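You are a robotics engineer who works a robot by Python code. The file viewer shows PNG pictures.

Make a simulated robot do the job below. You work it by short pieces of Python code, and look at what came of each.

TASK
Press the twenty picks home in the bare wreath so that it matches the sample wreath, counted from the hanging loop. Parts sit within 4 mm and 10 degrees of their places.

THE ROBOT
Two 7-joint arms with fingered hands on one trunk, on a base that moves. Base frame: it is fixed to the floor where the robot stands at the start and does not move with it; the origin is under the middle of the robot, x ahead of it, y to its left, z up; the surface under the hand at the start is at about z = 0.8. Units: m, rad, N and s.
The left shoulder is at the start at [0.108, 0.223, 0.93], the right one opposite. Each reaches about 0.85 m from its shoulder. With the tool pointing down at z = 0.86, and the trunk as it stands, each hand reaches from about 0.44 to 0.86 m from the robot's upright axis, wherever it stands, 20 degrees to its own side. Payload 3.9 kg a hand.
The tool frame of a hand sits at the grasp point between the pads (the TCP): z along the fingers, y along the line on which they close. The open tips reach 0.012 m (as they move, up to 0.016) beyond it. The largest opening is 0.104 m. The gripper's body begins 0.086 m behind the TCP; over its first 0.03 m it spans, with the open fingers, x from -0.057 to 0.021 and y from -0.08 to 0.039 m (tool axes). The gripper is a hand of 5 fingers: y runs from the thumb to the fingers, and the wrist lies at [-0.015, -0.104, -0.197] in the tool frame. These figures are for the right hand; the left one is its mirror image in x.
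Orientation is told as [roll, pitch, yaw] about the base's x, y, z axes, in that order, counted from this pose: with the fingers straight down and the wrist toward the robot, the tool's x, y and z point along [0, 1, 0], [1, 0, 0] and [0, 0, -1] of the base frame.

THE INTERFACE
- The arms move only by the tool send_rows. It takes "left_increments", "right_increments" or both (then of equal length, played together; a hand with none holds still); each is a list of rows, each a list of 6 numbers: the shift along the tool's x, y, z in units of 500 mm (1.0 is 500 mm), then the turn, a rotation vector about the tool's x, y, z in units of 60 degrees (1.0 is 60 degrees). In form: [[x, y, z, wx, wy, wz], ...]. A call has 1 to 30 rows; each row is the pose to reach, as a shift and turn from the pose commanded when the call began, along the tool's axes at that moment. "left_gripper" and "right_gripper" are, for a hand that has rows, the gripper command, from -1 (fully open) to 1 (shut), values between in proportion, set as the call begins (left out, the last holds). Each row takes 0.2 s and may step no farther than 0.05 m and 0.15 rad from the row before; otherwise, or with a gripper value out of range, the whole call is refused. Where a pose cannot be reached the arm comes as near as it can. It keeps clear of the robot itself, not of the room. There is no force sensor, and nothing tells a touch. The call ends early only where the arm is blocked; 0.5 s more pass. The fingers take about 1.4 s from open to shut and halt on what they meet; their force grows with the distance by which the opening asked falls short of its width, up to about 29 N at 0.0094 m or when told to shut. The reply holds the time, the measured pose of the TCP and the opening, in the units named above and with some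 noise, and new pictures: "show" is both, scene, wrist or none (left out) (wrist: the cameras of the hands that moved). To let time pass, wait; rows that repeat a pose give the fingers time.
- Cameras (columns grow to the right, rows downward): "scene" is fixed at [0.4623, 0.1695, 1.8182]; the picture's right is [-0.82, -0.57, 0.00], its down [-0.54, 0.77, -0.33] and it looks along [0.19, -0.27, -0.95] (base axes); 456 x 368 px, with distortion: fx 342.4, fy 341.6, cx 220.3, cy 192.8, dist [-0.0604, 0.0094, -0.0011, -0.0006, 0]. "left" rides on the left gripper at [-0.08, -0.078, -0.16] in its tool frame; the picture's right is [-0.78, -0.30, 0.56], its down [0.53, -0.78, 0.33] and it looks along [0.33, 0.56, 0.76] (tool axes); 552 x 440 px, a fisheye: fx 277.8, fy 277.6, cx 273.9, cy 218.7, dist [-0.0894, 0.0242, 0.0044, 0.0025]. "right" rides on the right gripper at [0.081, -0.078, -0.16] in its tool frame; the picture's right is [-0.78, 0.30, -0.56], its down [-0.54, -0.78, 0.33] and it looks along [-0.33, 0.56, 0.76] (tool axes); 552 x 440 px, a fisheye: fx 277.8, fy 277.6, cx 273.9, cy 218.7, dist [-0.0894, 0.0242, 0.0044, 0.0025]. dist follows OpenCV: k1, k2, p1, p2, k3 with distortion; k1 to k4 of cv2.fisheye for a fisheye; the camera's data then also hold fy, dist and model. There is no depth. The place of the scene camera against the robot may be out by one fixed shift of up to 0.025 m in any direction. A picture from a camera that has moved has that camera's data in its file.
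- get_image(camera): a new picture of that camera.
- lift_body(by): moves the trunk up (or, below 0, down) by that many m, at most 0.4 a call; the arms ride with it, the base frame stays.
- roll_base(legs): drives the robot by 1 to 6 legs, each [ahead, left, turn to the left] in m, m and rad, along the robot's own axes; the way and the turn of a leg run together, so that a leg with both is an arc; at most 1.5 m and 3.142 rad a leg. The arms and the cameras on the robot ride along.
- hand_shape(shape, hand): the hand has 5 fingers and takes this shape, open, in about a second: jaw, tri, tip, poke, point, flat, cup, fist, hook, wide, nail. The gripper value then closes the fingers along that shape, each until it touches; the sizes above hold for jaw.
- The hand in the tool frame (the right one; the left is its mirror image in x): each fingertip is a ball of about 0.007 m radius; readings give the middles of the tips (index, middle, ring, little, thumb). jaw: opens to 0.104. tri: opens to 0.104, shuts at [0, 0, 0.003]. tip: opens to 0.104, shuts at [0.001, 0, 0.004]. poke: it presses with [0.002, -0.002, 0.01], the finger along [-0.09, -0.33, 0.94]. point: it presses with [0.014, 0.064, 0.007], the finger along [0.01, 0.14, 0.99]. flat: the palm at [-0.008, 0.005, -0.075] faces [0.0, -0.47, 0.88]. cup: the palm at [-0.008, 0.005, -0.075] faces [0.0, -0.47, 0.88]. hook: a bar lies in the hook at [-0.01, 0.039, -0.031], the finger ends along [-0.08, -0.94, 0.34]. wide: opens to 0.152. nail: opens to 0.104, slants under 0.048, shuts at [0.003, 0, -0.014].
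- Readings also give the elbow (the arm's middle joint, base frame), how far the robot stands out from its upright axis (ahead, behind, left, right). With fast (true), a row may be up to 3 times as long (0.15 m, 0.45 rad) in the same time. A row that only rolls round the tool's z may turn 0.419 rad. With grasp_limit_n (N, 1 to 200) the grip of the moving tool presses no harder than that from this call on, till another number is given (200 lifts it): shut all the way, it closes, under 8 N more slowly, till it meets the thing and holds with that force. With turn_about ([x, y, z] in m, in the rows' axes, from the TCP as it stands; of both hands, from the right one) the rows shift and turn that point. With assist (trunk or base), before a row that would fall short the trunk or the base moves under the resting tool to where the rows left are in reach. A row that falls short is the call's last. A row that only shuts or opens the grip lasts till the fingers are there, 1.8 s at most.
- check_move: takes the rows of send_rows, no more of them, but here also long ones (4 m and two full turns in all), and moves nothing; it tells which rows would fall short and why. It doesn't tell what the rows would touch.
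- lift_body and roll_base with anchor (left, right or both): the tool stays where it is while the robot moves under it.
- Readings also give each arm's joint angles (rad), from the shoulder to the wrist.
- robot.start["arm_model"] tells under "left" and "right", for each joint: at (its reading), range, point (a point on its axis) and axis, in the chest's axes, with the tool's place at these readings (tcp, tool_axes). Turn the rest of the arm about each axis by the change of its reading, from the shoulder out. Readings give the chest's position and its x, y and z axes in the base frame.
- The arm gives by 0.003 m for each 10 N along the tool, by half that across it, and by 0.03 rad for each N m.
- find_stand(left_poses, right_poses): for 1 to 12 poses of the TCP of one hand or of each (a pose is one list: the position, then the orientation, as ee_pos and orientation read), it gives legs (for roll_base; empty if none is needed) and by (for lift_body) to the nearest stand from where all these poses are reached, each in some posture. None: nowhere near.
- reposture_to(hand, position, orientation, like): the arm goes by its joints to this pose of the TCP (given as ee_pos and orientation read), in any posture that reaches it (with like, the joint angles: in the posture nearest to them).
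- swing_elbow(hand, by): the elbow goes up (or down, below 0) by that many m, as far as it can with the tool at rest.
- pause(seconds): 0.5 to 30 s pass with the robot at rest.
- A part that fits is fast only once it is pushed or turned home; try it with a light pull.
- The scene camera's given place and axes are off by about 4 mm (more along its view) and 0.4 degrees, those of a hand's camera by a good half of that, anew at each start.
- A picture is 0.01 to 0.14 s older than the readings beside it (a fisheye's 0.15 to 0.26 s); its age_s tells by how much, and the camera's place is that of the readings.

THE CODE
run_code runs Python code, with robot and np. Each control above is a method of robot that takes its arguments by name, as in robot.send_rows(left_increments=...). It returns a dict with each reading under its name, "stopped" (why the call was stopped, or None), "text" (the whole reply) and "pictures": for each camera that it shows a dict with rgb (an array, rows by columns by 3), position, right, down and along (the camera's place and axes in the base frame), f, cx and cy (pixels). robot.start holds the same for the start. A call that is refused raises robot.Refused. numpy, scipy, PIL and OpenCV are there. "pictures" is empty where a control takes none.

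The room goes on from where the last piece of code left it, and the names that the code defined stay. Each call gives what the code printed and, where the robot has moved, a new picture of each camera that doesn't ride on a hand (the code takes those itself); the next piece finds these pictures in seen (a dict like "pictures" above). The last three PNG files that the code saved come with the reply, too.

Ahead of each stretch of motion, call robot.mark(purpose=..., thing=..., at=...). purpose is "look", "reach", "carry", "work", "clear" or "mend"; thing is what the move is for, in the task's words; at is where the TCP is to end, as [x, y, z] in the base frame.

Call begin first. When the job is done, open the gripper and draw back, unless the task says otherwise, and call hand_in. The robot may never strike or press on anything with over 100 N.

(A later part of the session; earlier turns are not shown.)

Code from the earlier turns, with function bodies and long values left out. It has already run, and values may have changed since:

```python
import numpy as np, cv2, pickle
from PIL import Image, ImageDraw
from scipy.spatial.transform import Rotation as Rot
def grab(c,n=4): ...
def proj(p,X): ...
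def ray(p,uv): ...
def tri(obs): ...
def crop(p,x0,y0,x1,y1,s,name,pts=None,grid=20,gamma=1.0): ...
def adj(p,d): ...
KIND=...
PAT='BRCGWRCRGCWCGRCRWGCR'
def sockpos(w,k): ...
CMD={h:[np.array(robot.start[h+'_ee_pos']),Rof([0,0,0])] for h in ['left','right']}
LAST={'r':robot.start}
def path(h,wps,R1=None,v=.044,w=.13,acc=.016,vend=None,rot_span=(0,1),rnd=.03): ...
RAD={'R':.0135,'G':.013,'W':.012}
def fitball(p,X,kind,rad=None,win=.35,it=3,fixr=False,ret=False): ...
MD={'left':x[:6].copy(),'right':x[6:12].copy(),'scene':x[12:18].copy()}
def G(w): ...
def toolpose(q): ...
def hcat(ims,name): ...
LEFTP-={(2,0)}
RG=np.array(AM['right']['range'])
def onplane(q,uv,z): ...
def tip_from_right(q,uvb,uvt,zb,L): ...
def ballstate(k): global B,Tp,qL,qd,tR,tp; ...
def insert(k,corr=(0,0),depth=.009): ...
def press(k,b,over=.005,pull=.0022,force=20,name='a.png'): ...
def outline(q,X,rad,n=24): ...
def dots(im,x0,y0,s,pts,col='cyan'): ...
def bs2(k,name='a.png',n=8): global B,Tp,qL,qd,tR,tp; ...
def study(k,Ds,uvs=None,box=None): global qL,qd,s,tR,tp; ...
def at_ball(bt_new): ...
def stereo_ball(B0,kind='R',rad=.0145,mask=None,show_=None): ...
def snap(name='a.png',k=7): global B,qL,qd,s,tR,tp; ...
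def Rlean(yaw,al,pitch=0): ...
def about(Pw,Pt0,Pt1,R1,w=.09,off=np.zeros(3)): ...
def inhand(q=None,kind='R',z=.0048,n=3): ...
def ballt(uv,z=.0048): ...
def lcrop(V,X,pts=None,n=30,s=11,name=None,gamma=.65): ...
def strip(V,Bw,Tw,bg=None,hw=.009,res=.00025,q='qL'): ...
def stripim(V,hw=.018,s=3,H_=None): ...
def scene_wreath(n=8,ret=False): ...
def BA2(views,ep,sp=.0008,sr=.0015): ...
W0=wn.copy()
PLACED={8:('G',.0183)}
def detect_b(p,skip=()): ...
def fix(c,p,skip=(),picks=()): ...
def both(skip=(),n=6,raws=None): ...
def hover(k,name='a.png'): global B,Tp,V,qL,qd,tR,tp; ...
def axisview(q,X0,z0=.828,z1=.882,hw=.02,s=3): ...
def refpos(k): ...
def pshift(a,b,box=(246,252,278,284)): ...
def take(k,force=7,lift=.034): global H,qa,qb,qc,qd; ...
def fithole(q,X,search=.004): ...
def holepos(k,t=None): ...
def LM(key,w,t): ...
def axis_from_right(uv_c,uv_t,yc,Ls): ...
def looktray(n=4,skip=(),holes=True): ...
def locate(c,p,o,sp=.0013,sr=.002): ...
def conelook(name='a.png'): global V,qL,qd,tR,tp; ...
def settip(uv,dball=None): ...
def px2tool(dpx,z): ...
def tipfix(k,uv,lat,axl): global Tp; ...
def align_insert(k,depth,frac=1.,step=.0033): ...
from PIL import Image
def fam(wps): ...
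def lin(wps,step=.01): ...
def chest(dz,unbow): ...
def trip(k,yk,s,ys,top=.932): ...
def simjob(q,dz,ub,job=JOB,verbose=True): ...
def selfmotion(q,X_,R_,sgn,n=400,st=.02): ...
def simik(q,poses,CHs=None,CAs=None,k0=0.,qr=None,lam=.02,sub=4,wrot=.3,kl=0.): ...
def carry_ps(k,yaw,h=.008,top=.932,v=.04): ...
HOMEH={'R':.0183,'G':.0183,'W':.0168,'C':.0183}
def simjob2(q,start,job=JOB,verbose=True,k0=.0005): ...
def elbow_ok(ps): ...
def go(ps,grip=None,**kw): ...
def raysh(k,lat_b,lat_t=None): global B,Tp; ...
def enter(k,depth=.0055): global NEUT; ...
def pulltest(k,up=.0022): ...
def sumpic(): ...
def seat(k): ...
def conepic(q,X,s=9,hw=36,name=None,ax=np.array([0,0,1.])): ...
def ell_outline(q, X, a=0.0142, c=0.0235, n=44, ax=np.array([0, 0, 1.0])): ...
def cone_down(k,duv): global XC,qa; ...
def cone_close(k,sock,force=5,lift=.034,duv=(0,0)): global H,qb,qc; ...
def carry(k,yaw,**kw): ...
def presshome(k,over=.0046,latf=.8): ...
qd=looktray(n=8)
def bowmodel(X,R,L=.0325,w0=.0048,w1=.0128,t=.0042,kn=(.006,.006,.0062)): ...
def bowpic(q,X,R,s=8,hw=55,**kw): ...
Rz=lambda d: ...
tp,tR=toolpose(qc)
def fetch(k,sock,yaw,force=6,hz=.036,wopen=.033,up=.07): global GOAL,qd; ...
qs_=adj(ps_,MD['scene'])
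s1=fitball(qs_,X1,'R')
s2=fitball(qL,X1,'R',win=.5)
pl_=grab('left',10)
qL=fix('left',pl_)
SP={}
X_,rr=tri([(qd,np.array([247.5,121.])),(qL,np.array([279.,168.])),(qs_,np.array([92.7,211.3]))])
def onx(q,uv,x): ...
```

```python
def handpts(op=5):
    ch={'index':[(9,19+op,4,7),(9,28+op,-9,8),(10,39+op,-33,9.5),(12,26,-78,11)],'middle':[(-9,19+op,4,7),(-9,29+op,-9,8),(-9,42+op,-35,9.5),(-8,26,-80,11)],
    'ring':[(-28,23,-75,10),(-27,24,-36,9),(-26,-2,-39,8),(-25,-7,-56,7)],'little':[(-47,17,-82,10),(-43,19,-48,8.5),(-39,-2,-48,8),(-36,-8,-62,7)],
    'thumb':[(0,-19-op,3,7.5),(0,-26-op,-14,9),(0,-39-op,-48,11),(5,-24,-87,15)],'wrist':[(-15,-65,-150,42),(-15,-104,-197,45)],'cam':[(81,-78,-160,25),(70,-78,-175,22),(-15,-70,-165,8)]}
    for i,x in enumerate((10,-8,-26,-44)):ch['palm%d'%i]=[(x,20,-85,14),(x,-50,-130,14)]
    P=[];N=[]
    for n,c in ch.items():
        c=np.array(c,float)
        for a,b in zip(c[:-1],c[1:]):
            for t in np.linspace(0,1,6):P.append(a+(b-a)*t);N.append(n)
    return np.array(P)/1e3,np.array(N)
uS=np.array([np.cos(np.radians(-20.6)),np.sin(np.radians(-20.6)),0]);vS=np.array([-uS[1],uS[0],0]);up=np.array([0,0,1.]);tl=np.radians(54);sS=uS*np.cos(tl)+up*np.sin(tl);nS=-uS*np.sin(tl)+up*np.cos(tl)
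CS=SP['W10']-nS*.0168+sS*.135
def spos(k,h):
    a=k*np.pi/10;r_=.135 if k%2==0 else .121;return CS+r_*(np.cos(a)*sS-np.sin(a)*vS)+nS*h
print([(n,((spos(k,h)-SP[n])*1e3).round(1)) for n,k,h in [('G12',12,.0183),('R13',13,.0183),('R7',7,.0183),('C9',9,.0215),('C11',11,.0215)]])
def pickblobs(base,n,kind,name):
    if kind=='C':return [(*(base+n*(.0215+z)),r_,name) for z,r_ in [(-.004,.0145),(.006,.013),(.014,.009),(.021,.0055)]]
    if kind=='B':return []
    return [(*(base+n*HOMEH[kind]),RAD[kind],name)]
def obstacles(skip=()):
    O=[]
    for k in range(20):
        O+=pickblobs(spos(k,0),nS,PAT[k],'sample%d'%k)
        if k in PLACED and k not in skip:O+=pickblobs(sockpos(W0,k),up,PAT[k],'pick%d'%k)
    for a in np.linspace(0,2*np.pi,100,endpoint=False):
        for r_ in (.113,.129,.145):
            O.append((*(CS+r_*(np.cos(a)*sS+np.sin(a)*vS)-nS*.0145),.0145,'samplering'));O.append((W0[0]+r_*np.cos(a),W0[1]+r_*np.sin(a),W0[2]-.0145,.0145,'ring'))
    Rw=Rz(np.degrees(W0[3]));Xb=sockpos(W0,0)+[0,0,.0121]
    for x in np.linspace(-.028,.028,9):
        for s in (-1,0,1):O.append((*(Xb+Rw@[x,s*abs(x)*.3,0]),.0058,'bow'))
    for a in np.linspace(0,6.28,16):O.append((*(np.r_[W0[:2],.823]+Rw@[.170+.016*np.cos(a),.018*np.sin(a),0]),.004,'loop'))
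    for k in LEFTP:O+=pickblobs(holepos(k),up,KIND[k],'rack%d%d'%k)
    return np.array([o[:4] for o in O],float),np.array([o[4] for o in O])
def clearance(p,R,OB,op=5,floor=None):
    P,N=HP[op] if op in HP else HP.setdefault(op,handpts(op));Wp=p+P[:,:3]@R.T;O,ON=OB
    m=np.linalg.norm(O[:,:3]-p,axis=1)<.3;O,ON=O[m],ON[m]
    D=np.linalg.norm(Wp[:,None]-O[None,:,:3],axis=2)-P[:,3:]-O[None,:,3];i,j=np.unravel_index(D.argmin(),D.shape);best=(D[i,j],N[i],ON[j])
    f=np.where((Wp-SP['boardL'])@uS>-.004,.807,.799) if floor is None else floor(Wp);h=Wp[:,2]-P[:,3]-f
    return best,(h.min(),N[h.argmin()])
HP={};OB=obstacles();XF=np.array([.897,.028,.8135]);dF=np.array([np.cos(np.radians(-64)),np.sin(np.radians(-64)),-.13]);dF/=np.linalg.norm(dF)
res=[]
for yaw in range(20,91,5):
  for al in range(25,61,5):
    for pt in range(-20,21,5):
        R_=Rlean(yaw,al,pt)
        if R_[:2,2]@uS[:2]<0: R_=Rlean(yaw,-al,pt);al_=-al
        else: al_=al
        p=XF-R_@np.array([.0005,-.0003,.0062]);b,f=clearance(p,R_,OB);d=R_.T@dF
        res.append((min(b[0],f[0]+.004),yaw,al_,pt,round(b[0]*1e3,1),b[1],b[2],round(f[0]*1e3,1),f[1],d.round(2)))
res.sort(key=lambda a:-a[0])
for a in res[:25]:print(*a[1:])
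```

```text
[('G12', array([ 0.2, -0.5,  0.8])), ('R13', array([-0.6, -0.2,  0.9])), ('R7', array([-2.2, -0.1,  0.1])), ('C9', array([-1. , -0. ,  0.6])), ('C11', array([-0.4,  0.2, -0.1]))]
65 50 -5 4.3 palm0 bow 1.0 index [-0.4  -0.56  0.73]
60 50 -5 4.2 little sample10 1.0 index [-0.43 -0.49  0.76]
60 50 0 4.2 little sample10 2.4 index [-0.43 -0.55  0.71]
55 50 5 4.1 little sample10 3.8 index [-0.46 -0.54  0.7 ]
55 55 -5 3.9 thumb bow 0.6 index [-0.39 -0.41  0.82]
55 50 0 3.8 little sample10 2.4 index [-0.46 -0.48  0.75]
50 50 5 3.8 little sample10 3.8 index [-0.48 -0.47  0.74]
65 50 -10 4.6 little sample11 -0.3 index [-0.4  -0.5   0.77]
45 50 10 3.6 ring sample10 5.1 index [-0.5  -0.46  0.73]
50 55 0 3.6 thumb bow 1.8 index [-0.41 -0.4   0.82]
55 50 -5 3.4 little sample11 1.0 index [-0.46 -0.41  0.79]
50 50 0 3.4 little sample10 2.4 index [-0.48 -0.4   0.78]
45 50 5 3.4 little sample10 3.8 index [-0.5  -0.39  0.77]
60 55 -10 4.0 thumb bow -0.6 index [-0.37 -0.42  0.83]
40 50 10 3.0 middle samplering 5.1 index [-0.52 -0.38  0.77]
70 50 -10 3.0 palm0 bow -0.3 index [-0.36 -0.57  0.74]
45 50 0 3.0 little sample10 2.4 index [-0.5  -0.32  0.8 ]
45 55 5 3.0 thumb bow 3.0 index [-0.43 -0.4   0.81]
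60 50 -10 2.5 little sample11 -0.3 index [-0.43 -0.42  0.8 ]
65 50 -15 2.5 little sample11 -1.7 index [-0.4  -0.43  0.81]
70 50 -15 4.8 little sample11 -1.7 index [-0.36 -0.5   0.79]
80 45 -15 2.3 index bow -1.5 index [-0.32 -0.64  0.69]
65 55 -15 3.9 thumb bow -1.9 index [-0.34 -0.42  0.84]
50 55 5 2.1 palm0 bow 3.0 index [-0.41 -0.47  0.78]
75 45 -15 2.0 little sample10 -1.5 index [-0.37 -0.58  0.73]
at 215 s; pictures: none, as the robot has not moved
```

```python
res=[];bt=np.array([.0005,-.0003,.0066])
for yaw in range(40,71,3):
  for al in np.arange(47,57,1.):
    for pt in range(-8,12,2):
        R_=Rlean(yaw,al,pt);p=XF-R_@bt;b,f=clearance(p,R_,OB,op=4);d=R_.T@dF
        res.append((min(b[0],f[0]+.0025),yaw,al,pt,round(b[0]*1e3,1),b[1],b[2],round(f[0]*1e3,1),f[1],d.round(2)))
res.sort(key=lambda a:-a[0])
for a in res[:12]:print(*a[1:])
RG_=Rlean(52,52,2);pG=XF-RG_@bt;print(pG,RG_.round(2))
def allclear(p,R,op=4,n=6):
    P,N=HP[op];Wp=p+P[:,:3]@R.T;O,ON=OB;D=np.linalg.norm(Wp[:,None]-O[None,:,:3],axis=2)-P[:,3:]-O[None,:,3];out={}
    for i in range(len(P)):
        for nm in set(ON[D[i]<.014]):out[(N[i],nm)]=min(out.get((N[i],nm),9),D[i][ON==nm].min())
    return {k:round(v*1e3,1) for k,v in sorted(out.items(),key=lambda a:a[1])}
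print(allclear(pG,RG_))
for name,dr in [('axis',-RG_[:,2]),('steeper',-RG_[:,2]+[0,0,.3]),('toward robot',-uS+[0,0,.85])]:
    dr=dr/np.linalg.norm(dr);print(name,[(round(clearance(pG+dr*s,RG_,OB,op=4)[0][0]*1e3,1),)+clearance(pG+dr*s,RG_,OB,op=4)[0][1:] for s in (0,.005,.01,.02,.03,.045,.06)])
c0,R0c=CMD['right'];qn=LAST['r']['right_joint angles']
o=simik(qn,lin([(c0,R0c),(c0+[0,0,.05],R0c),(pG-RG_[:,2]*.08+[0,0,.02],RG_),(pG,RG_)]),k0=.0005,kl=.03)
for a in o[::8]+o[-1:]:print(a[0].round(2),round(a[1],4),a[2].round(3))
```

```text
49 52.0 4 6.0 little sample10 3.4 index [-0.46 -0.44  0.77]
49 53.0 4 5.8 palm0 bow 3.3 index [-0.45 -0.44  0.78]
49 52.0 6 5.7 palm0 bow 3.9 index [-0.46 -0.47  0.75]
46 52.0 8 5.5 middle samplering 4.4 index [-0.47 -0.45  0.76]
46 53.0 6 5.5 middle samplering 3.7 index [-0.46 -0.42  0.78]
46 54.0 6 5.4 thumb bow 3.6 index [-0.44 -0.42  0.79]
49 52.0 2 5.8 little sample10 2.9 index [-0.46 -0.42  0.78]
52 52.0 2 6.0 little sample10 2.9 index [-0.45 -0.46  0.77]
46 52.0 6 5.4 middle samplering 3.9 index [-0.47 -0.42  0.77]
49 53.0 2 6.1 middle samplering 2.8 index [-0.45 -0.42  0.79]
55 51.0 2 5.2 little sample10 3.0 index [-0.45 -0.51  0.74]
46 53.0 4 5.2 thumb bow 3.3 index [-0.46 -0.4   0.8 ]
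[0.8932 0.0311 0.818 ] [[-0.49  0.59  0.64]
 [ 0.38  0.8  -0.46]
 [-0.79  0.02 -0.62]]
{(np.str_('little'), np.str_('sample10')): np.float64(6.0), (np.str_('palm0'), np.str_('bow')): np.float64(6.2), (np.str_('ring'), np.str_('sample10')): np.float64(6.2), (np.str_('middle'), np.str_('samplering')): np.float64(6.9), (np.str_('index'), np.str_('bow')): np.float64(8.9), (np.str_('little'), np.str_('sample11')): np.float64(9.0), (np.str_('thumb'), np.str_('bow')): np.float64(9.5), (np.str_('wrist'), np.str_('pick2')): np.float64(11.7)}
axis [(np.float64(6.0), np.str_('little'), np.str_('sample10')), (np.float64(7.8), np.str_('middle'), np.str_('samplering')), (np.float64(9.2), np.str_('middle'), np.str_('samplering')), (np.float64(14.1), np.str_('middle'), np.str_('samplering')), (np.float64(14.9), np.str_('index'), np.str_('loop')), (np.float64(10.7), np.str_('index'), np.str_('loop')), (np.float64(13.7), np.str_('index'), np.str_('loop'))]
steeper [(np.float64(6.0), np.str_('little'), np.str_('sample10')), (np.float64(6.8), np.str_('middle'), np.str_('samplering')), (np.float64(7.4), np.str_('middle'), np.str_('samplering')), (np.float64(10.8), np.str_('middle'), np.str_('samplering')), (np.float64(16.7), np.str_('middle'), np.str_('samplering')), (np.float64(18.8), np.str_('index'), np.str_('loop')), (np.float64(23.4), np.str_('index'), np.str_('loop'))]
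toward robot [(np.float64(6.0), np.str_('little'), np.str_('sample10')), (np.float64(7.6), np.str_('middle'), np.str_('samplering')), (np.float64(8.9), np.str_('middle'), np.str_('samplering')), (np.float64(13.3), np.str_('index'), np.str_('bow')), (np.float64(13.3), np.str_('index'), np.str_('loop')), (np.float64(9.9), np.str_('index'), np.str_('loop')), (np.float64(11.7), np.str_('index'), np.str_('bow'))]
[ 2.44  0.44 -1.81  1.53  1.59 -1.1   0.81] 0.0 [ 0.481 -0.218  1.074]
[ 2.47  0.41 -1.76  1.46  1.6  -1.17  0.7 ] 0.0 [ 0.48  -0.208  1.086]
[ 2.45  0.38 -1.77  1.5   1.46 -1.13  0.6 ] 0.0 [ 0.486 -0.2    1.083]
[ 2.43  0.36 -1.79  1.54  1.32 -1.08  0.51] 0.0 [ 0.492 -0.194  1.079]
[ 2.41  0.34 -1.82  1.58  1.16 -1.03  0.42] 0.0 [ 0.497 -0.19   1.073]
[ 2.38  0.34 -1.86  1.63  1.   -0.98  0.34] 0.0 [ 0.502 -0.188  1.064]
[ 2.3   0.35 -1.89  1.59  0.85 -0.89  0.28] 0.0 [ 0.511 -0.193  1.038]
[ 2.19  0.35 -1.91  1.49  0.77 -0.8   0.26] 0.0 [ 0.52  -0.196  1.007]
at 215 s; pictures: none, as the robot has not moved
```

```python
RG_=Rlean(50,52,3);pG=XF-RG_@bt;dr=-RG_[:,2]+[0,0,.35];dr/=np.linalg.norm(dr);pre=pG+dr*.035
ps=path('right',[c0+[.012,.006,.032],pG+dr*.085+[0,0,.012],pre],RG_,v=.03,w=.13,rnd=[.015,.02],rot_span=(.05,.72))
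cl=[clearance(p,R_,OB,op=4) for p,R_ in lin([(c0,R0c)]+ps,.006)];print(len(ps),min(c[0] for c in cl),min(c[1] for c in cl));print([round(c[0][0]*1e3) for c in cl])
assert min(c[0][0] for c in cl[4:])>.007
robot.mark(purpose='mend',thing='fallen red ball pick under the sample',at=pG.tolist())
r=go(ps,G(.030),grasp_limit_n=12);print(r['right_joint angles'],r['right_elbow'],r['right_grip_width'],((np.array(r['right_ee_pos'])-pre)*1e3).round(1))
V=both();qd,qL,tp,tR=V['qd'],V['qL'],V['tp'],V['tR'];print(list(qd['o']),qd['rms'],((tp-pre)*1e3).round(1))
def handpic(q,p,R,box,s,op=4,pts=None):
    im=crop(q,*box,s,None,gamma=.7,grid=10,pts=pts);d=ImageDraw.Draw(im);P,N=HP[op];Wp=p+P[:,:3]@R.T
    for i in range(len(P)):
        if i%6 in(0,5) and N[i] not in('wrist','cam'):
            u=(outline(q,Wp[i],P[i,3],16)-box[:2]+.5)*s;d.line([tuple(a) for a in np.r_[u,u[:1]]],fill={'index':'yellow','thumb':'orange','ring':'magenta','little':'cyan'}.get(N[i],'white'))
    return im
u=proj(qd,XF)[0].round().astype(int);crop(qd,u[0]-70,u[1]-60,u[0]+90,u[1]+70,7,'a.png',gamma=.7,grid=10,pts=proj(qd,[XF,XF+dF*.0385]))
hcat([crop(qL,290,60,400,150,8,None,gamma=.7,grid=10),handpic(qL,tp,tR,(290,60,400,150),8)],'b.png')
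```

```text
14 (np.float64(0.017289549622282095), np.str_('middle'), np.str_('sample10')) (np.float64(0.03024970077030764), np.str_('index'))
[22, 25, 25, 26, 27, 28, 29, 31, 32, 33, 34, 36, 36, 37, 38, 39, 40, 40, 41, 42, 42, 43, 44, 45, 47, 46, 45, 44, 44, 43, 42, 41, 39, 37, 35, 34, 32, 31, 29, 28, 27, 26, 25, 25, 24, 24, 24, 23, 22, 22, 21, 19, 18, 17, 17]
[2.384, 0.302, -2.056, 1.562, 0.848, -0.792, 0.422] [0.5076, -0.1827, 1.0596] 0.03 [-0.5 -1.2  0. ]
[('s', 1), ('s', 19)] 0.07525400966516893 [ 0.3  1.  -1.3]
at 219 s; pictures: scene, a.png, b.png
```

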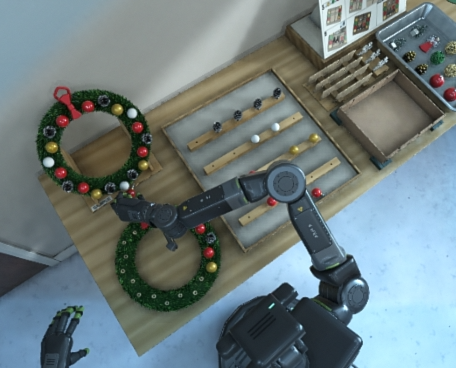

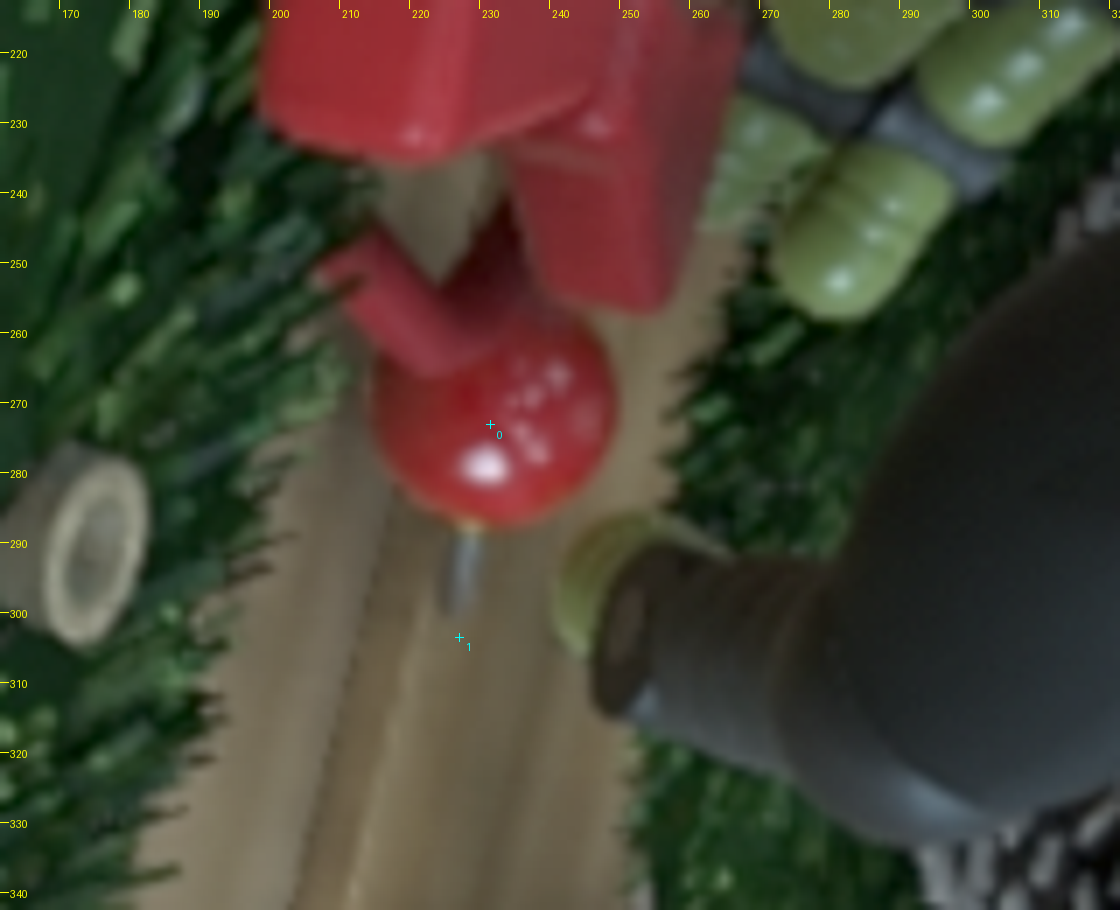

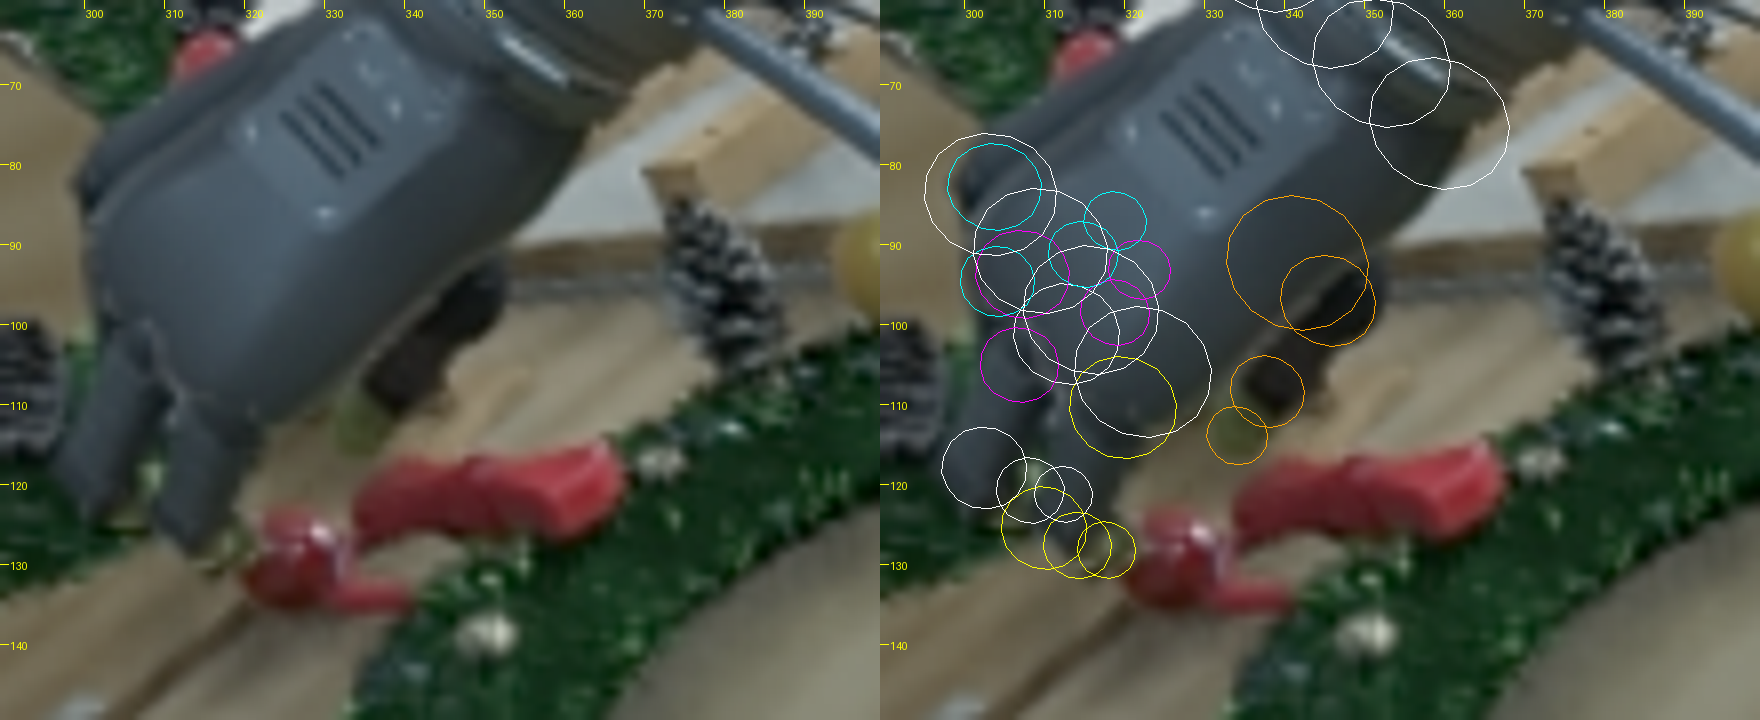

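```python
qr=adj(qd['raw'],MD['right']);tpr,tRr=toolpose(qr);print('raw tool-cmd',((tpr-pre)*1e3).round(1),np.degrees(Rot.from_matrix(tRr@RG_.T).as_rotvec()).round(2),'pnp e',(qd['e']*1e3).round(1))
s=fitball(qr,onplane(qr,np.array([232,270.3]),.8135),'R',win=.2,fixr=True);print(s['uv'],s['n'])
for nm,q_ in (('raw',qr),('pnp',qd)):
    X_,rr=tri([(qs_,s1['uv']),(qL,s2['uv']),(q_,s['uv'])]);print(nm,X_.round(4),[x.round(1) for x in rr],'on z',onplane(q_,s['uv'],.8135).round(4))
    T_,rr=tri([(qs_,np.array([133.4,182.6])),(q_,np.array([227.1,298.8]))]);print(' tip',T_.round(4),(T_-X_)*1e3,np.linalg.norm(T_-X_))
# table height from the wreath: sample white ball as a near landmark
for nm,k in (('W10',10),):
    print(proj(qr,SP[nm]),proj(qd,SP[nm]))
im=crop(qr,205,245,265,310,14,'a.png',gamma=.7,grid=5,pts=list(s['E'][::3])+[s['uv']])
```

```text
raw tool-cmd [-1.1 -1.1 -1.2] [-0.02 -0.08 -0.2 ] pnp e [ 0.5 -2.1  1.2  0.   0.4  1.2]
[231.7457 269.537 ] 50
raw [0.8979 0.0283 0.8126] [array([-0.3, -0.1]), array([ 0.5, -0. ]), array([ 0.1, -0. ])] on z [0.8949 0.0291 0.8135]
 tip [ 0.9145 -0.0053  0.8072] [ 16.623  -33.5403  -5.3676] 0.03781650703907891
pnp [0.8976 0.0295 0.813 ] [array([-0.5,  0.2]), array([0.3, 0. ]), array([-0.2,  1.7])] on z [0.8958 0.0314 0.8135]
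 tip [ 0.915  -0.0041  0.8072] [ 17.4259 -33.5697  -5.863 ] 0.03827485070327496
[[302.0261 285.5716]] [[301.4611 288.4508]]
at 219 s; pictures: a.png
```

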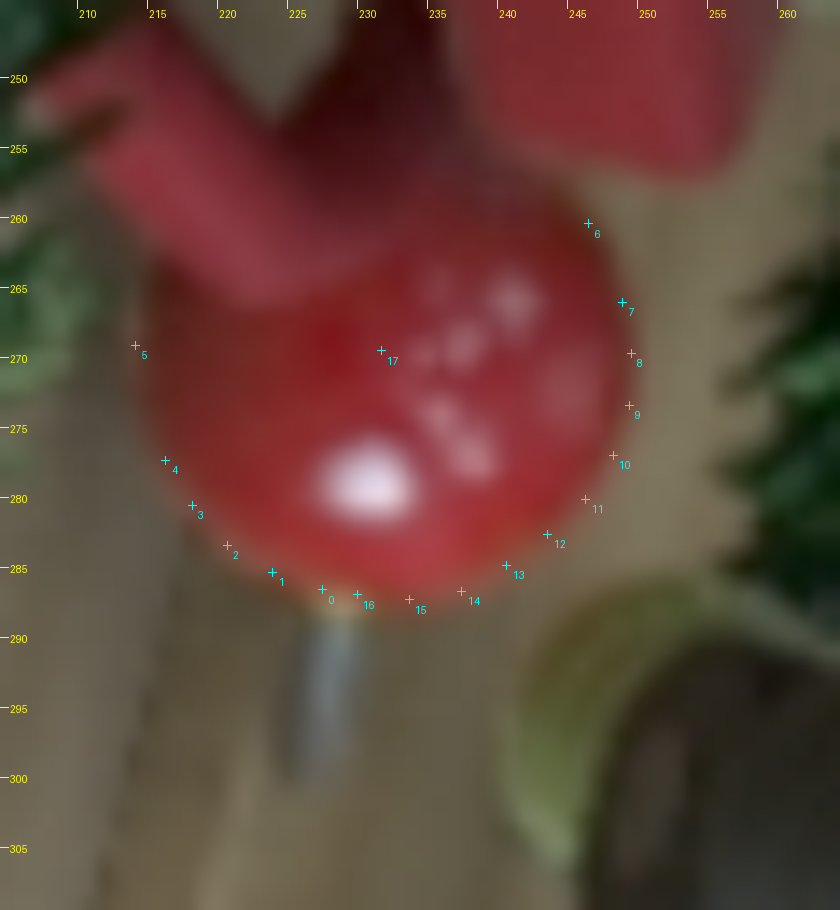

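```python
XF=np.array([.8978,.0284,.8127]);dF=np.array([16.9,-33.5,-5.6]);dF/=np.linalg.norm(dF)
c,R=CMD['right'];bt=np.array([.0009,-.0005,.0066]);tgt=c+(XF-tpr-tRr@bt);print(tgt,pG,clearance(tgt+(tpr-c),R,OB,op=4))
r=go(path('right',[tgt],v=.014,acc=.006));print(r['right_elbow'],r['right_grip_width'],((np.array(r['right_ee_pos'])-tgt)*1e3).round(1),np.array(r['right_fingertips'])[[0,1,4]]*1e3)
qa=adj(grab('right',8),MD['right']);tp,tR=toolpose(qa);qL=fix('left',grab('left',8));print('ball in tool',(tR.T@(XF-tp)*1e3).round(1),'px',proj(qa,XF)[0].round(1))
s=fitball(qa,XF,'R',win=.2,fixr=True);print(s['uv'],s['n'])
crop(qa,205,215,315,315,9,'a.png',gamma=.7,grid=10,pts=[s['uv'],proj(qa,XF+dF*.037)[0]]);crop(qL,290,70,380,150,10,'b.png',gamma=.6,grid=10)
```

```text
[0.8954 0.0327 0.8187] [0.8932 0.0311 0.818 ] ((np.float64(0.005208044011860416), np.str_('little'), np.str_('sample10')), (np.float64(0.002667104553601529), np.str_('index')))
[0.5155, -0.18, 1.0404] 0.03 [-1.2  1.  -0.2] [[  8.4  22.1   4.3]
 [ -9.   21.7   4. ]
 [ -0.6 -23.2   3.2]]
ball in tool [ 2.3 -1.8  7.6] px [256.6 269.1]
[260.5973 268.1452] 29
at 220 s; pictures: scene, a.png, b.png
```

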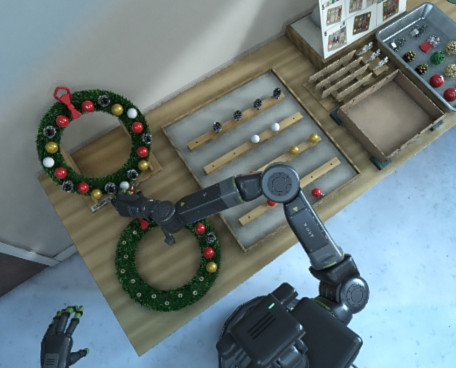

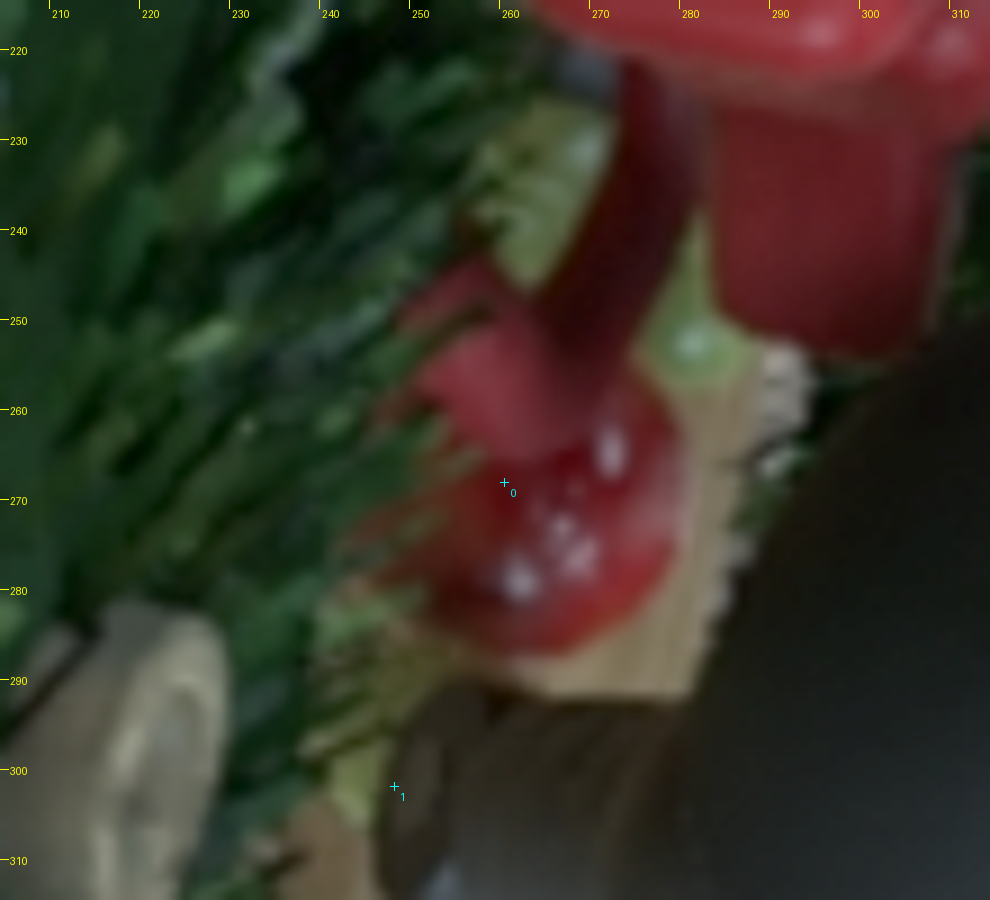

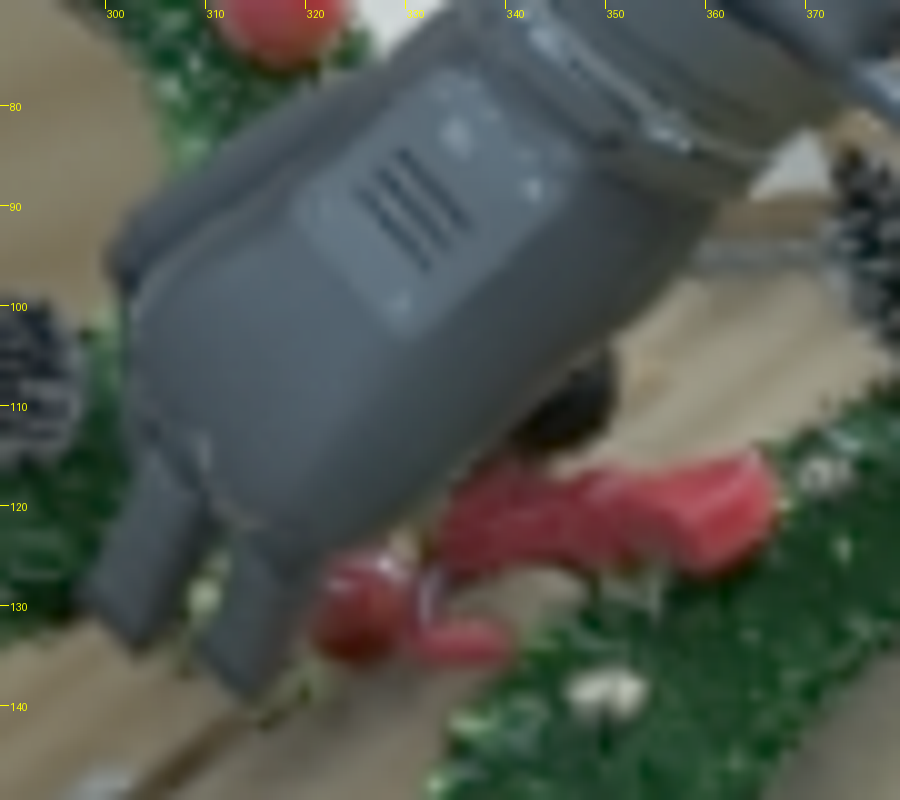

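```python
c,R=CMD['right'];c=c.copy()
r=go([(c,R),(c,R)],G(.0205),grasp_limit_n=6);print('closed',r['right_grip_width'],np.array(r['right_fingertips'])[[0,1,4]]*1e3)
qb=adj(grab('right',6),MD['right']);s=fitball(qb,XF,'R',win=.2,fixr=True);print(s['uv'],s['n'])
if .022<r['right_grip_width']<.026:
    robot.mark(purpose='carry',thing='recovered red ball pick to socket 15',at=(sockpos(W0,15)+[0,0,.03]).tolist())
    ps=path('right',[c+[0,0,.002]+dr*.004,c+dr*.03,c+dr*.06+[-.004,0,.004]],v=.014,acc=.005,rnd=.01);print(min(clearance(p,R_,OB,op=4)[0] for p,R_ in ps))
    r=go(ps);print(r['right_grip_width'],np.array(r['right_fingertips'])[[0,1,4]]*1e3)
qc=adj(grab('right',8),MD['right']);s,tc=inhand(qc,'R');print(s and (s['uv'],s['n'],.0145/np.sin(s['al'])))
hcat([crop(qb,215,225,310,315,7,None,gamma=.7,grid=10),crop(qc,215,225,310,315,7,None,gamma=.7,grid=10)],'a.png')
```

```text
closed 0.0241 [[  9.5  19.    3.3]
 [ -8.1  19.7   4.1]
 [  0.2 -19.6   2.6]]
[261.0207 267.3489] 29
(np.float64(0.004033734335089202), np.str_('middle'), np.str_('samplering'))
0.0241 [[  9.5  19.    3.3]
 [ -8.1  19.7   4.1]
 [  0.2 -19.6   2.6]]
(array([260.7656, 267.6909]), 59, np.float64(0.19754021623516593))
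at 223 s; pictures: scene, a.png
```

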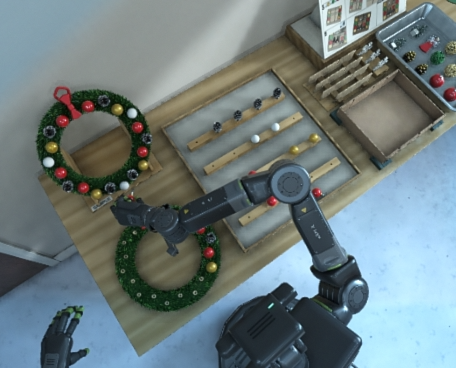

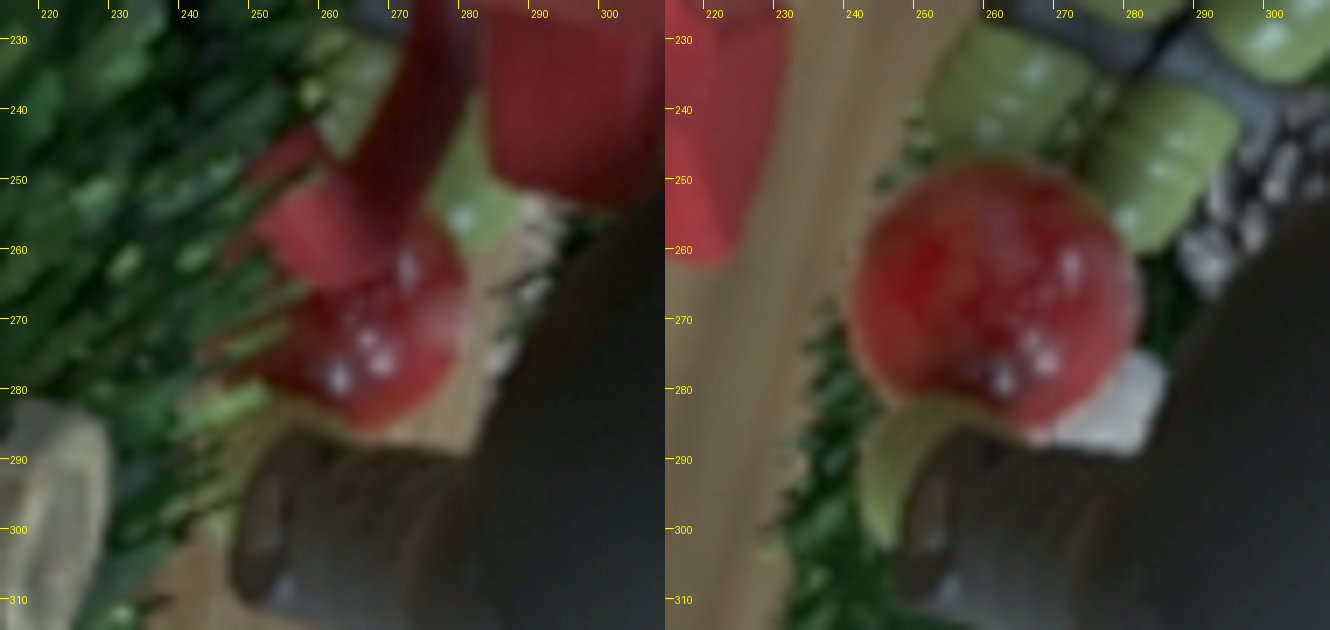

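```python
c0,R0c=CMD['right'];qn=LAST['r']['right_joint angles']
H=dict(kind='R',ball=ballt(s['uv'],.006));dT=tR.T@dF;H['tip']=H['ball']+dT*.0385;print(H,dT)
def stemdown(R,d):
    a=R@d;cr=np.cross(a,[0,0,-1.]);return Rot.from_rotvec(cr/np.linalg.norm(cr)*np.arccos(-a[2])).as_matrix()@R
R1=stemdown(R0c,dT);print(R1.round(2),qL['position'])
for k in (15,13,19):
  for psi in (-90,-60,-30,0,30):
    R2=Rz(psi)@R1;S=sockpos(W0,k);p=S-[0,0,.012]-R2@H['tip']
    o=simik(qn,lin([(c0,R0c),(np.array([.78,.1,.93]),R0c),(p+[0,0,.06],R2),(p,R2)],.02),k0=.0005,kl=.03);Q=np.array([a[0] for a in o]);E=np.array([a[2] for a in o])
    b,f=clearance(p,R2,OB,op=1)
    print(k,psi,'err',round(max(a[1] for a in o),3),'margin',np.minimum(Q-RG[:,0],RG[:,1]-Q).min().round(2),'elbow',E[-1].round(2),'clear',round(b[0]*1e3),b[1],b[2],'thumb az',np.degrees(np.arctan2(-R2[1,1],-R2[0,1])).round(),'wrist',(p+R2@[-.015,-.104,-.197]).round(2))
```

```text
{'kind': 'R', 'ball': array([0.0003, 0.0001, 0.006 ]), 'tip': array([-0.0168, -0.0165,  0.0363])} [-0.4444 -0.4302  0.7857]
[[-0.61  0.79  0.09]
 [ 0.66  0.44  0.61]
 [ 0.44  0.43 -0.79]] [0.5931 0.4759 1.0054]
15 -90 err 0.0 margin 0.02 elbow [0.51 0.04 1.07] clear 13 thumb ring thumb az 119.0 wrist [0.54 0.32 0.96]
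15 -60 err 0.0 margin 0.18 elbow [ 0.55 -0.08  0.99] clear 13 thumb ring thumb az 149.0 wrist [0.51 0.22 0.96]
15 -30 err 0.0 margin 0.38 elbow [ 0.54 -0.18  0.95] clear 13 thumb ring thumb az 179.0 wrist [0.55 0.12 0.96]
15 0 err 0.0 margin 0.38 elbow [ 0.51 -0.23  0.93] clear 13 thumb ring thumb az -151.0 wrist [0.62 0.05 0.96]
15 30 err 0.0 margin 0.38 elbow [ 0.53 -0.19  0.89] clear 14 thumb ring thumb az -121.0 wrist [0.73 0.03 0.96]
13 -90 err 0.011 margin 0.0 elbow [0.47 0.05 1.12] clear 13 thumb ring thumb az 119.0 wrist [0.46 0.32 0.96]
13 -60 err 0.0 margin 0.08 elbow [ 0.54 -0.05  1.05] clear 13 thumb ring thumb az 149.0 wrist [0.44 0.22 0.96]
13 -30 err 0.0 margin 0.25 elbow [ 0.54 -0.17  0.96] clear 13 thumb ring thumb az 179.0 wrist [0.47 0.12 0.96]
13 0 err 0.0 margin 0.38 elbow [ 0.5  -0.25  0.93] clear 13 thumb ring thumb az -151.0 wrist [0.55 0.05 0.96]
13 30 err 0.0 margin 0.38 elbow [ 0.51 -0.23  0.9 ] clear 13 thumb ring thumb az -121.0 wrist [0.65 0.03 0.96]
19 -90 err 0.0 margin 0.06 elbow [ 0.55 -0.08  1.  ] clear 12 middle bow thumb az 119.0 wrist [0.62 0.21 0.96]
19 -60 err 0.0 margin 0.38 elbow [ 0.53 -0.19  0.95] clear 14 thumb ring thumb az 149.0 wrist [0.6  0.11 0.96]
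19 -30 err 0.0 margin 0.38 elbow [ 0.49 -0.26  0.93] clear 12 thumb bow thumb az 179.0 wrist [0.63 0.01 0.96]
19 0 err 0.0 margin 0.38 elbow [ 0.49 -0.26  0.92] clear 2 thumb bow thumb az -151.0 wrist [ 0.71 -0.06  0.96]
19 30 err 0.0 margin 0.38 elbow [ 0.53 -0.18  0.9 ] clear 0 thumb bow thumb az -121.0 wrist [ 0.81 -0.08  0.96]
at 223 s; pictures: none, as the robot has not moved
```

```python
def pickclear(p,R):
    O,ON=OB;P=np.array([p+R@(H['ball']+(H['tip']-H['ball'])*t) for t in (0,.5,.75,1)]);D=np.linalg.norm(P[:,None]-O[None,:,:3],axis=2)-O[None,:,3]-np.array([.0145,.004,.002,.002])[:,None];return D.min(),ON[D.min(0).argmin()]
Ra=Rz(8)@R1;pa=np.array([.735,.15,.905])-Ra@H['ball']
ps=path('right',[c0+[-.04,.025,.04],pa],Ra,v=.03,w=.11,acc=.01,rnd=.03,rot_span=(.1,1))
L_=lin([(c0,R0c)]+ps,.008);print(len(ps),min(clearance(p,R_,OB,op=1)[0] for p,R_ in L_),min(pickclear(p,R_) for p,R_ in L_),elbow_ok(ps))
r=go(ps);print(r['right_grip_width'],r['right_elbow'],r['right_joint angles'])
V1=both();qd,qL,tp,tR=V1['qd'],V1['qL'],V1['tp'],V1['tR'];print(len(qd['o']),qd['rms'],len(qL['o']),((tp-pa)*1e3).round(1))
s,tc=inhand(qd,'R');print(s['uv'],.0145/np.sin(s['al']))
im,lat=stripim(V1);print(lat);hcat([im,crop(qd,215,225,310,315,7,None,gamma=.7,grid=10)],'a.png')
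```

```text
15 (np.float64(0.024296705144688506), np.str_('index'), np.str_('bow')) (np.float64(0.013692368894094463), np.str_('sample10')) 0.9737397026279758
0.025 [0.4761, -0.2767, 0.9797] [2.135, 0.635, -1.566, 1.705, 1.984, -0.492, 0.248]
8 0.22077993541808874 16 [ 2.7 -1.2 -2. ]
[260.6043 268.0739] 0.2004102562830652
[-0.4035  0.8792  0.2532]
at 227 s; pictures: scene, a.png
```

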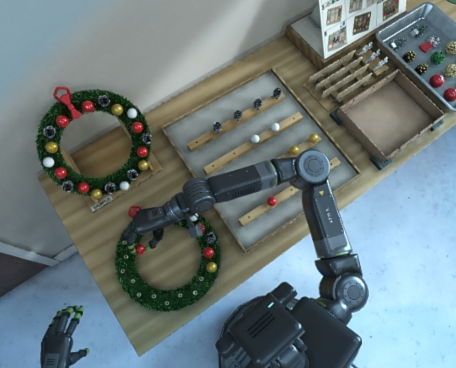

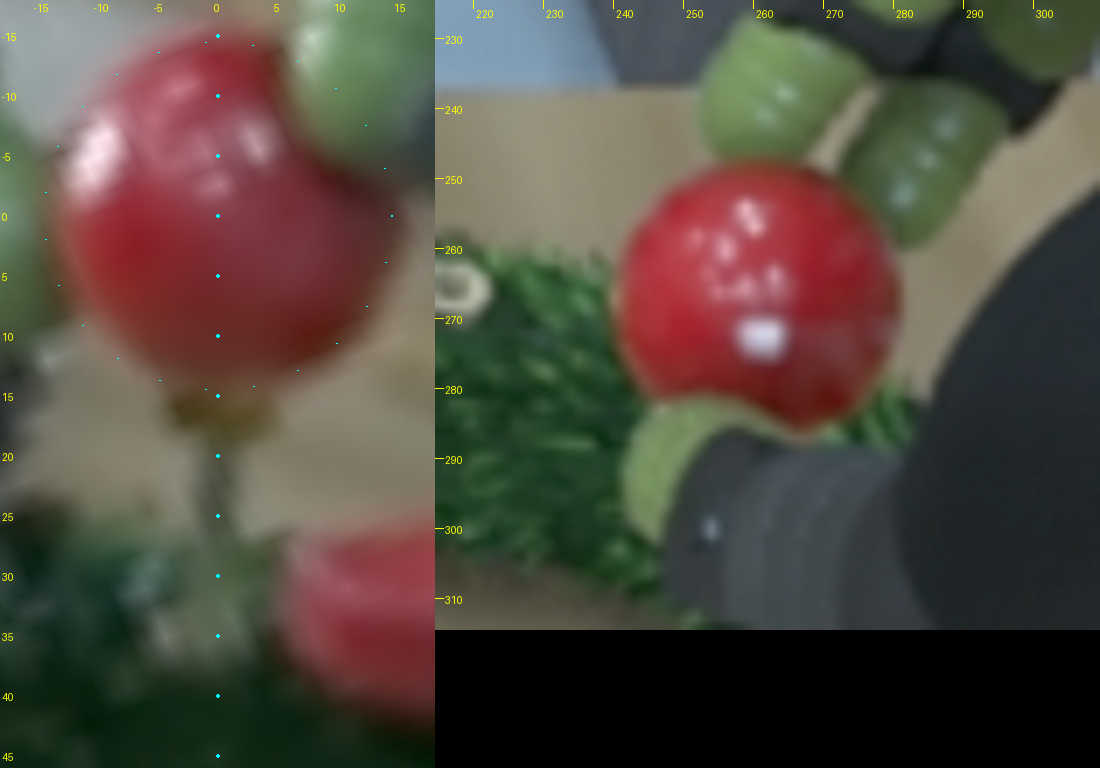

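```python
BG=fix('left',pl_)
def stripdiff(V,bg,hw=.009,s=3):
    Bw=V['tp']+V['tR']@H['ball'];Tw=V['tp']+V['tR']@H['tip'];q=V['qL'];u=proj(q,Tw)[0].round().astype(int)
    g=lambda p:cv2.cvtColor(p['rgb'].astype(np.uint8),cv2.COLOR_RGB2GRAY).astype(np.float32)
    x0,y0,x1,y1=u[0]-30,u[1]-4,u[0]+30,u[1]+24;Wm=np.eye(2,3,dtype=np.float32);A,Bg=g(q),g(bg)
    Wm[:,2]=(proj(bg,Tw)[0]-proj(q,Tw)[0])
    try:_,Wm=cv2.findTransformECC(A[y0:y1,x0:x1],Bg[y0:y1,x0:x1],Wm,cv2.MOTION_TRANSLATION)
    except Exception as e:print('ecc failed')
    b2=dict(q);b2['rgb']=cv2.warpAffine(bg['rgb'].astype(np.float32),Wm,A.shape[::-1],flags=cv2.INTER_CUBIC|cv2.WARP_INVERSE_MAP)
    I,J,a,l,lat=strip(V,Bw,Tw,bg=b2,hw=hw);D=np.clip(128+2.5*(I-J),0,255);out=[]
    for M in (255*(I/255)**.7,255*(np.clip(J,0,255)/255)**.7,D):
        im=Image.fromarray(M.astype(np.uint8)).resize((I.shape[1]*s,I.shape[0]*s),Image.BICUBIC);d=ImageDraw.Draw(im);cx=I.shape[1]*s/2
        for z in range(-15,46,5):
            y=(z/1000+.018)/.00025*s;d.text((2,y-5),str(z),fill='yellow');d.ellipse([cx-1.5,y-1.5,cx+1.5,y+1.5],fill='cyan')
        for x_ in (-5,0,5):d.text((cx+x_*4*s-4,2),str(x_),fill='yellow')
        out.append(im)
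    return hcat(out,None)
stripdiff(V1,BG).save('a.png')
```

```text
at 227 s; pictures: a.png
```

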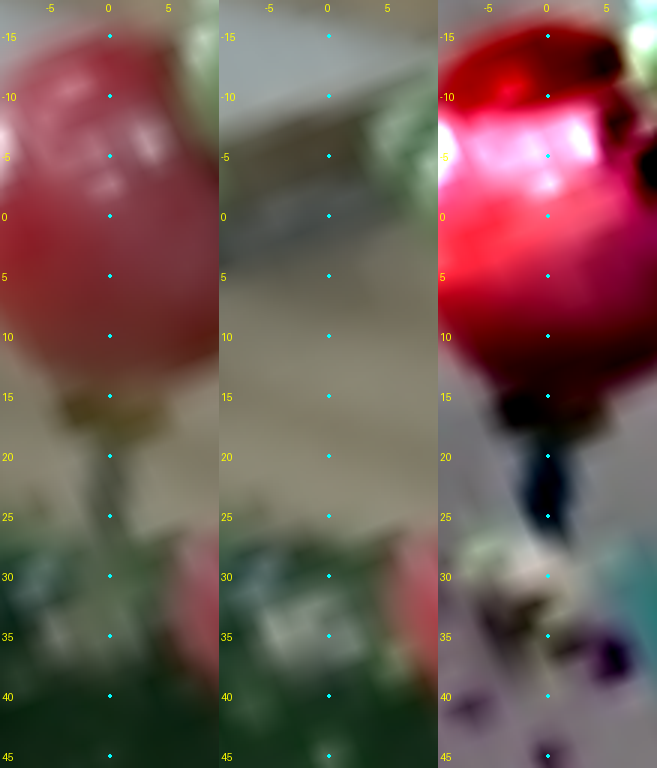

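```python
H['ball']=ballt(s['uv'],.0062);dT=dT*.0385+lat*(-.0016);dT/=np.linalg.norm(dT);H['tip']=H['ball']+dT*.0385;lat1=lat.copy()
c0,R0c=CMD['right'];R2=stemdown(Rz(-58)@R0c,dT);S=sockpos(W0,15);p=S+[0,0,.011]-R2@H['tip']-np.array([.001,0,-.0015])
ps=path('right',[p+[0,0,.018],p],R2,v=.025,w=.12,acc=.008,rnd=.014,rot_span=(0,.85))
L_=lin([(c0,R0c)]+ps,.008);print(len(ps),min(clearance(p_,R_,OB,op=1)[0] for p_,R_ in L_),min(pickclear(p_,R_) for p_,R_ in L_),elbow_ok(ps))
r=go(ps);print(r['right_grip_width'],r['right_elbow'],r['right_joint angles']);hover(15);print(stripim(V)[1],lat1);stripdiff(V,V1['qL']).save('b.png')
```

```text
11 (np.float64(0.03704308332402827), np.str_('thumb'), np.str_('ring')) (np.float64(0.01180564143952485), np.str_('ring')) 1.0103081599811283
0.025 [0.5317, -0.1076, 1.0465] [2.33, 0.068, -1.696, 1.965, 0.686, -1.571, 2.29]
px [260.7  268.34] shift [-0.1 -0.1  0. ] stereo-model [-1.2  0.4  1. ]
n 3 0.18 12 0.14 tool-cmd [ 0.7  0.7 -1.6] tip-sock [-0.4  0.6 10.8] head-sock [-0.4  0.6 49.3]
strip +x is world [ 0.89  0.45 -0.  ]
[0.4993 0.5925 0.6322] [-0.4035  0.8792  0.2532]
at 229 s; pictures: scene, a.png, b.png
```

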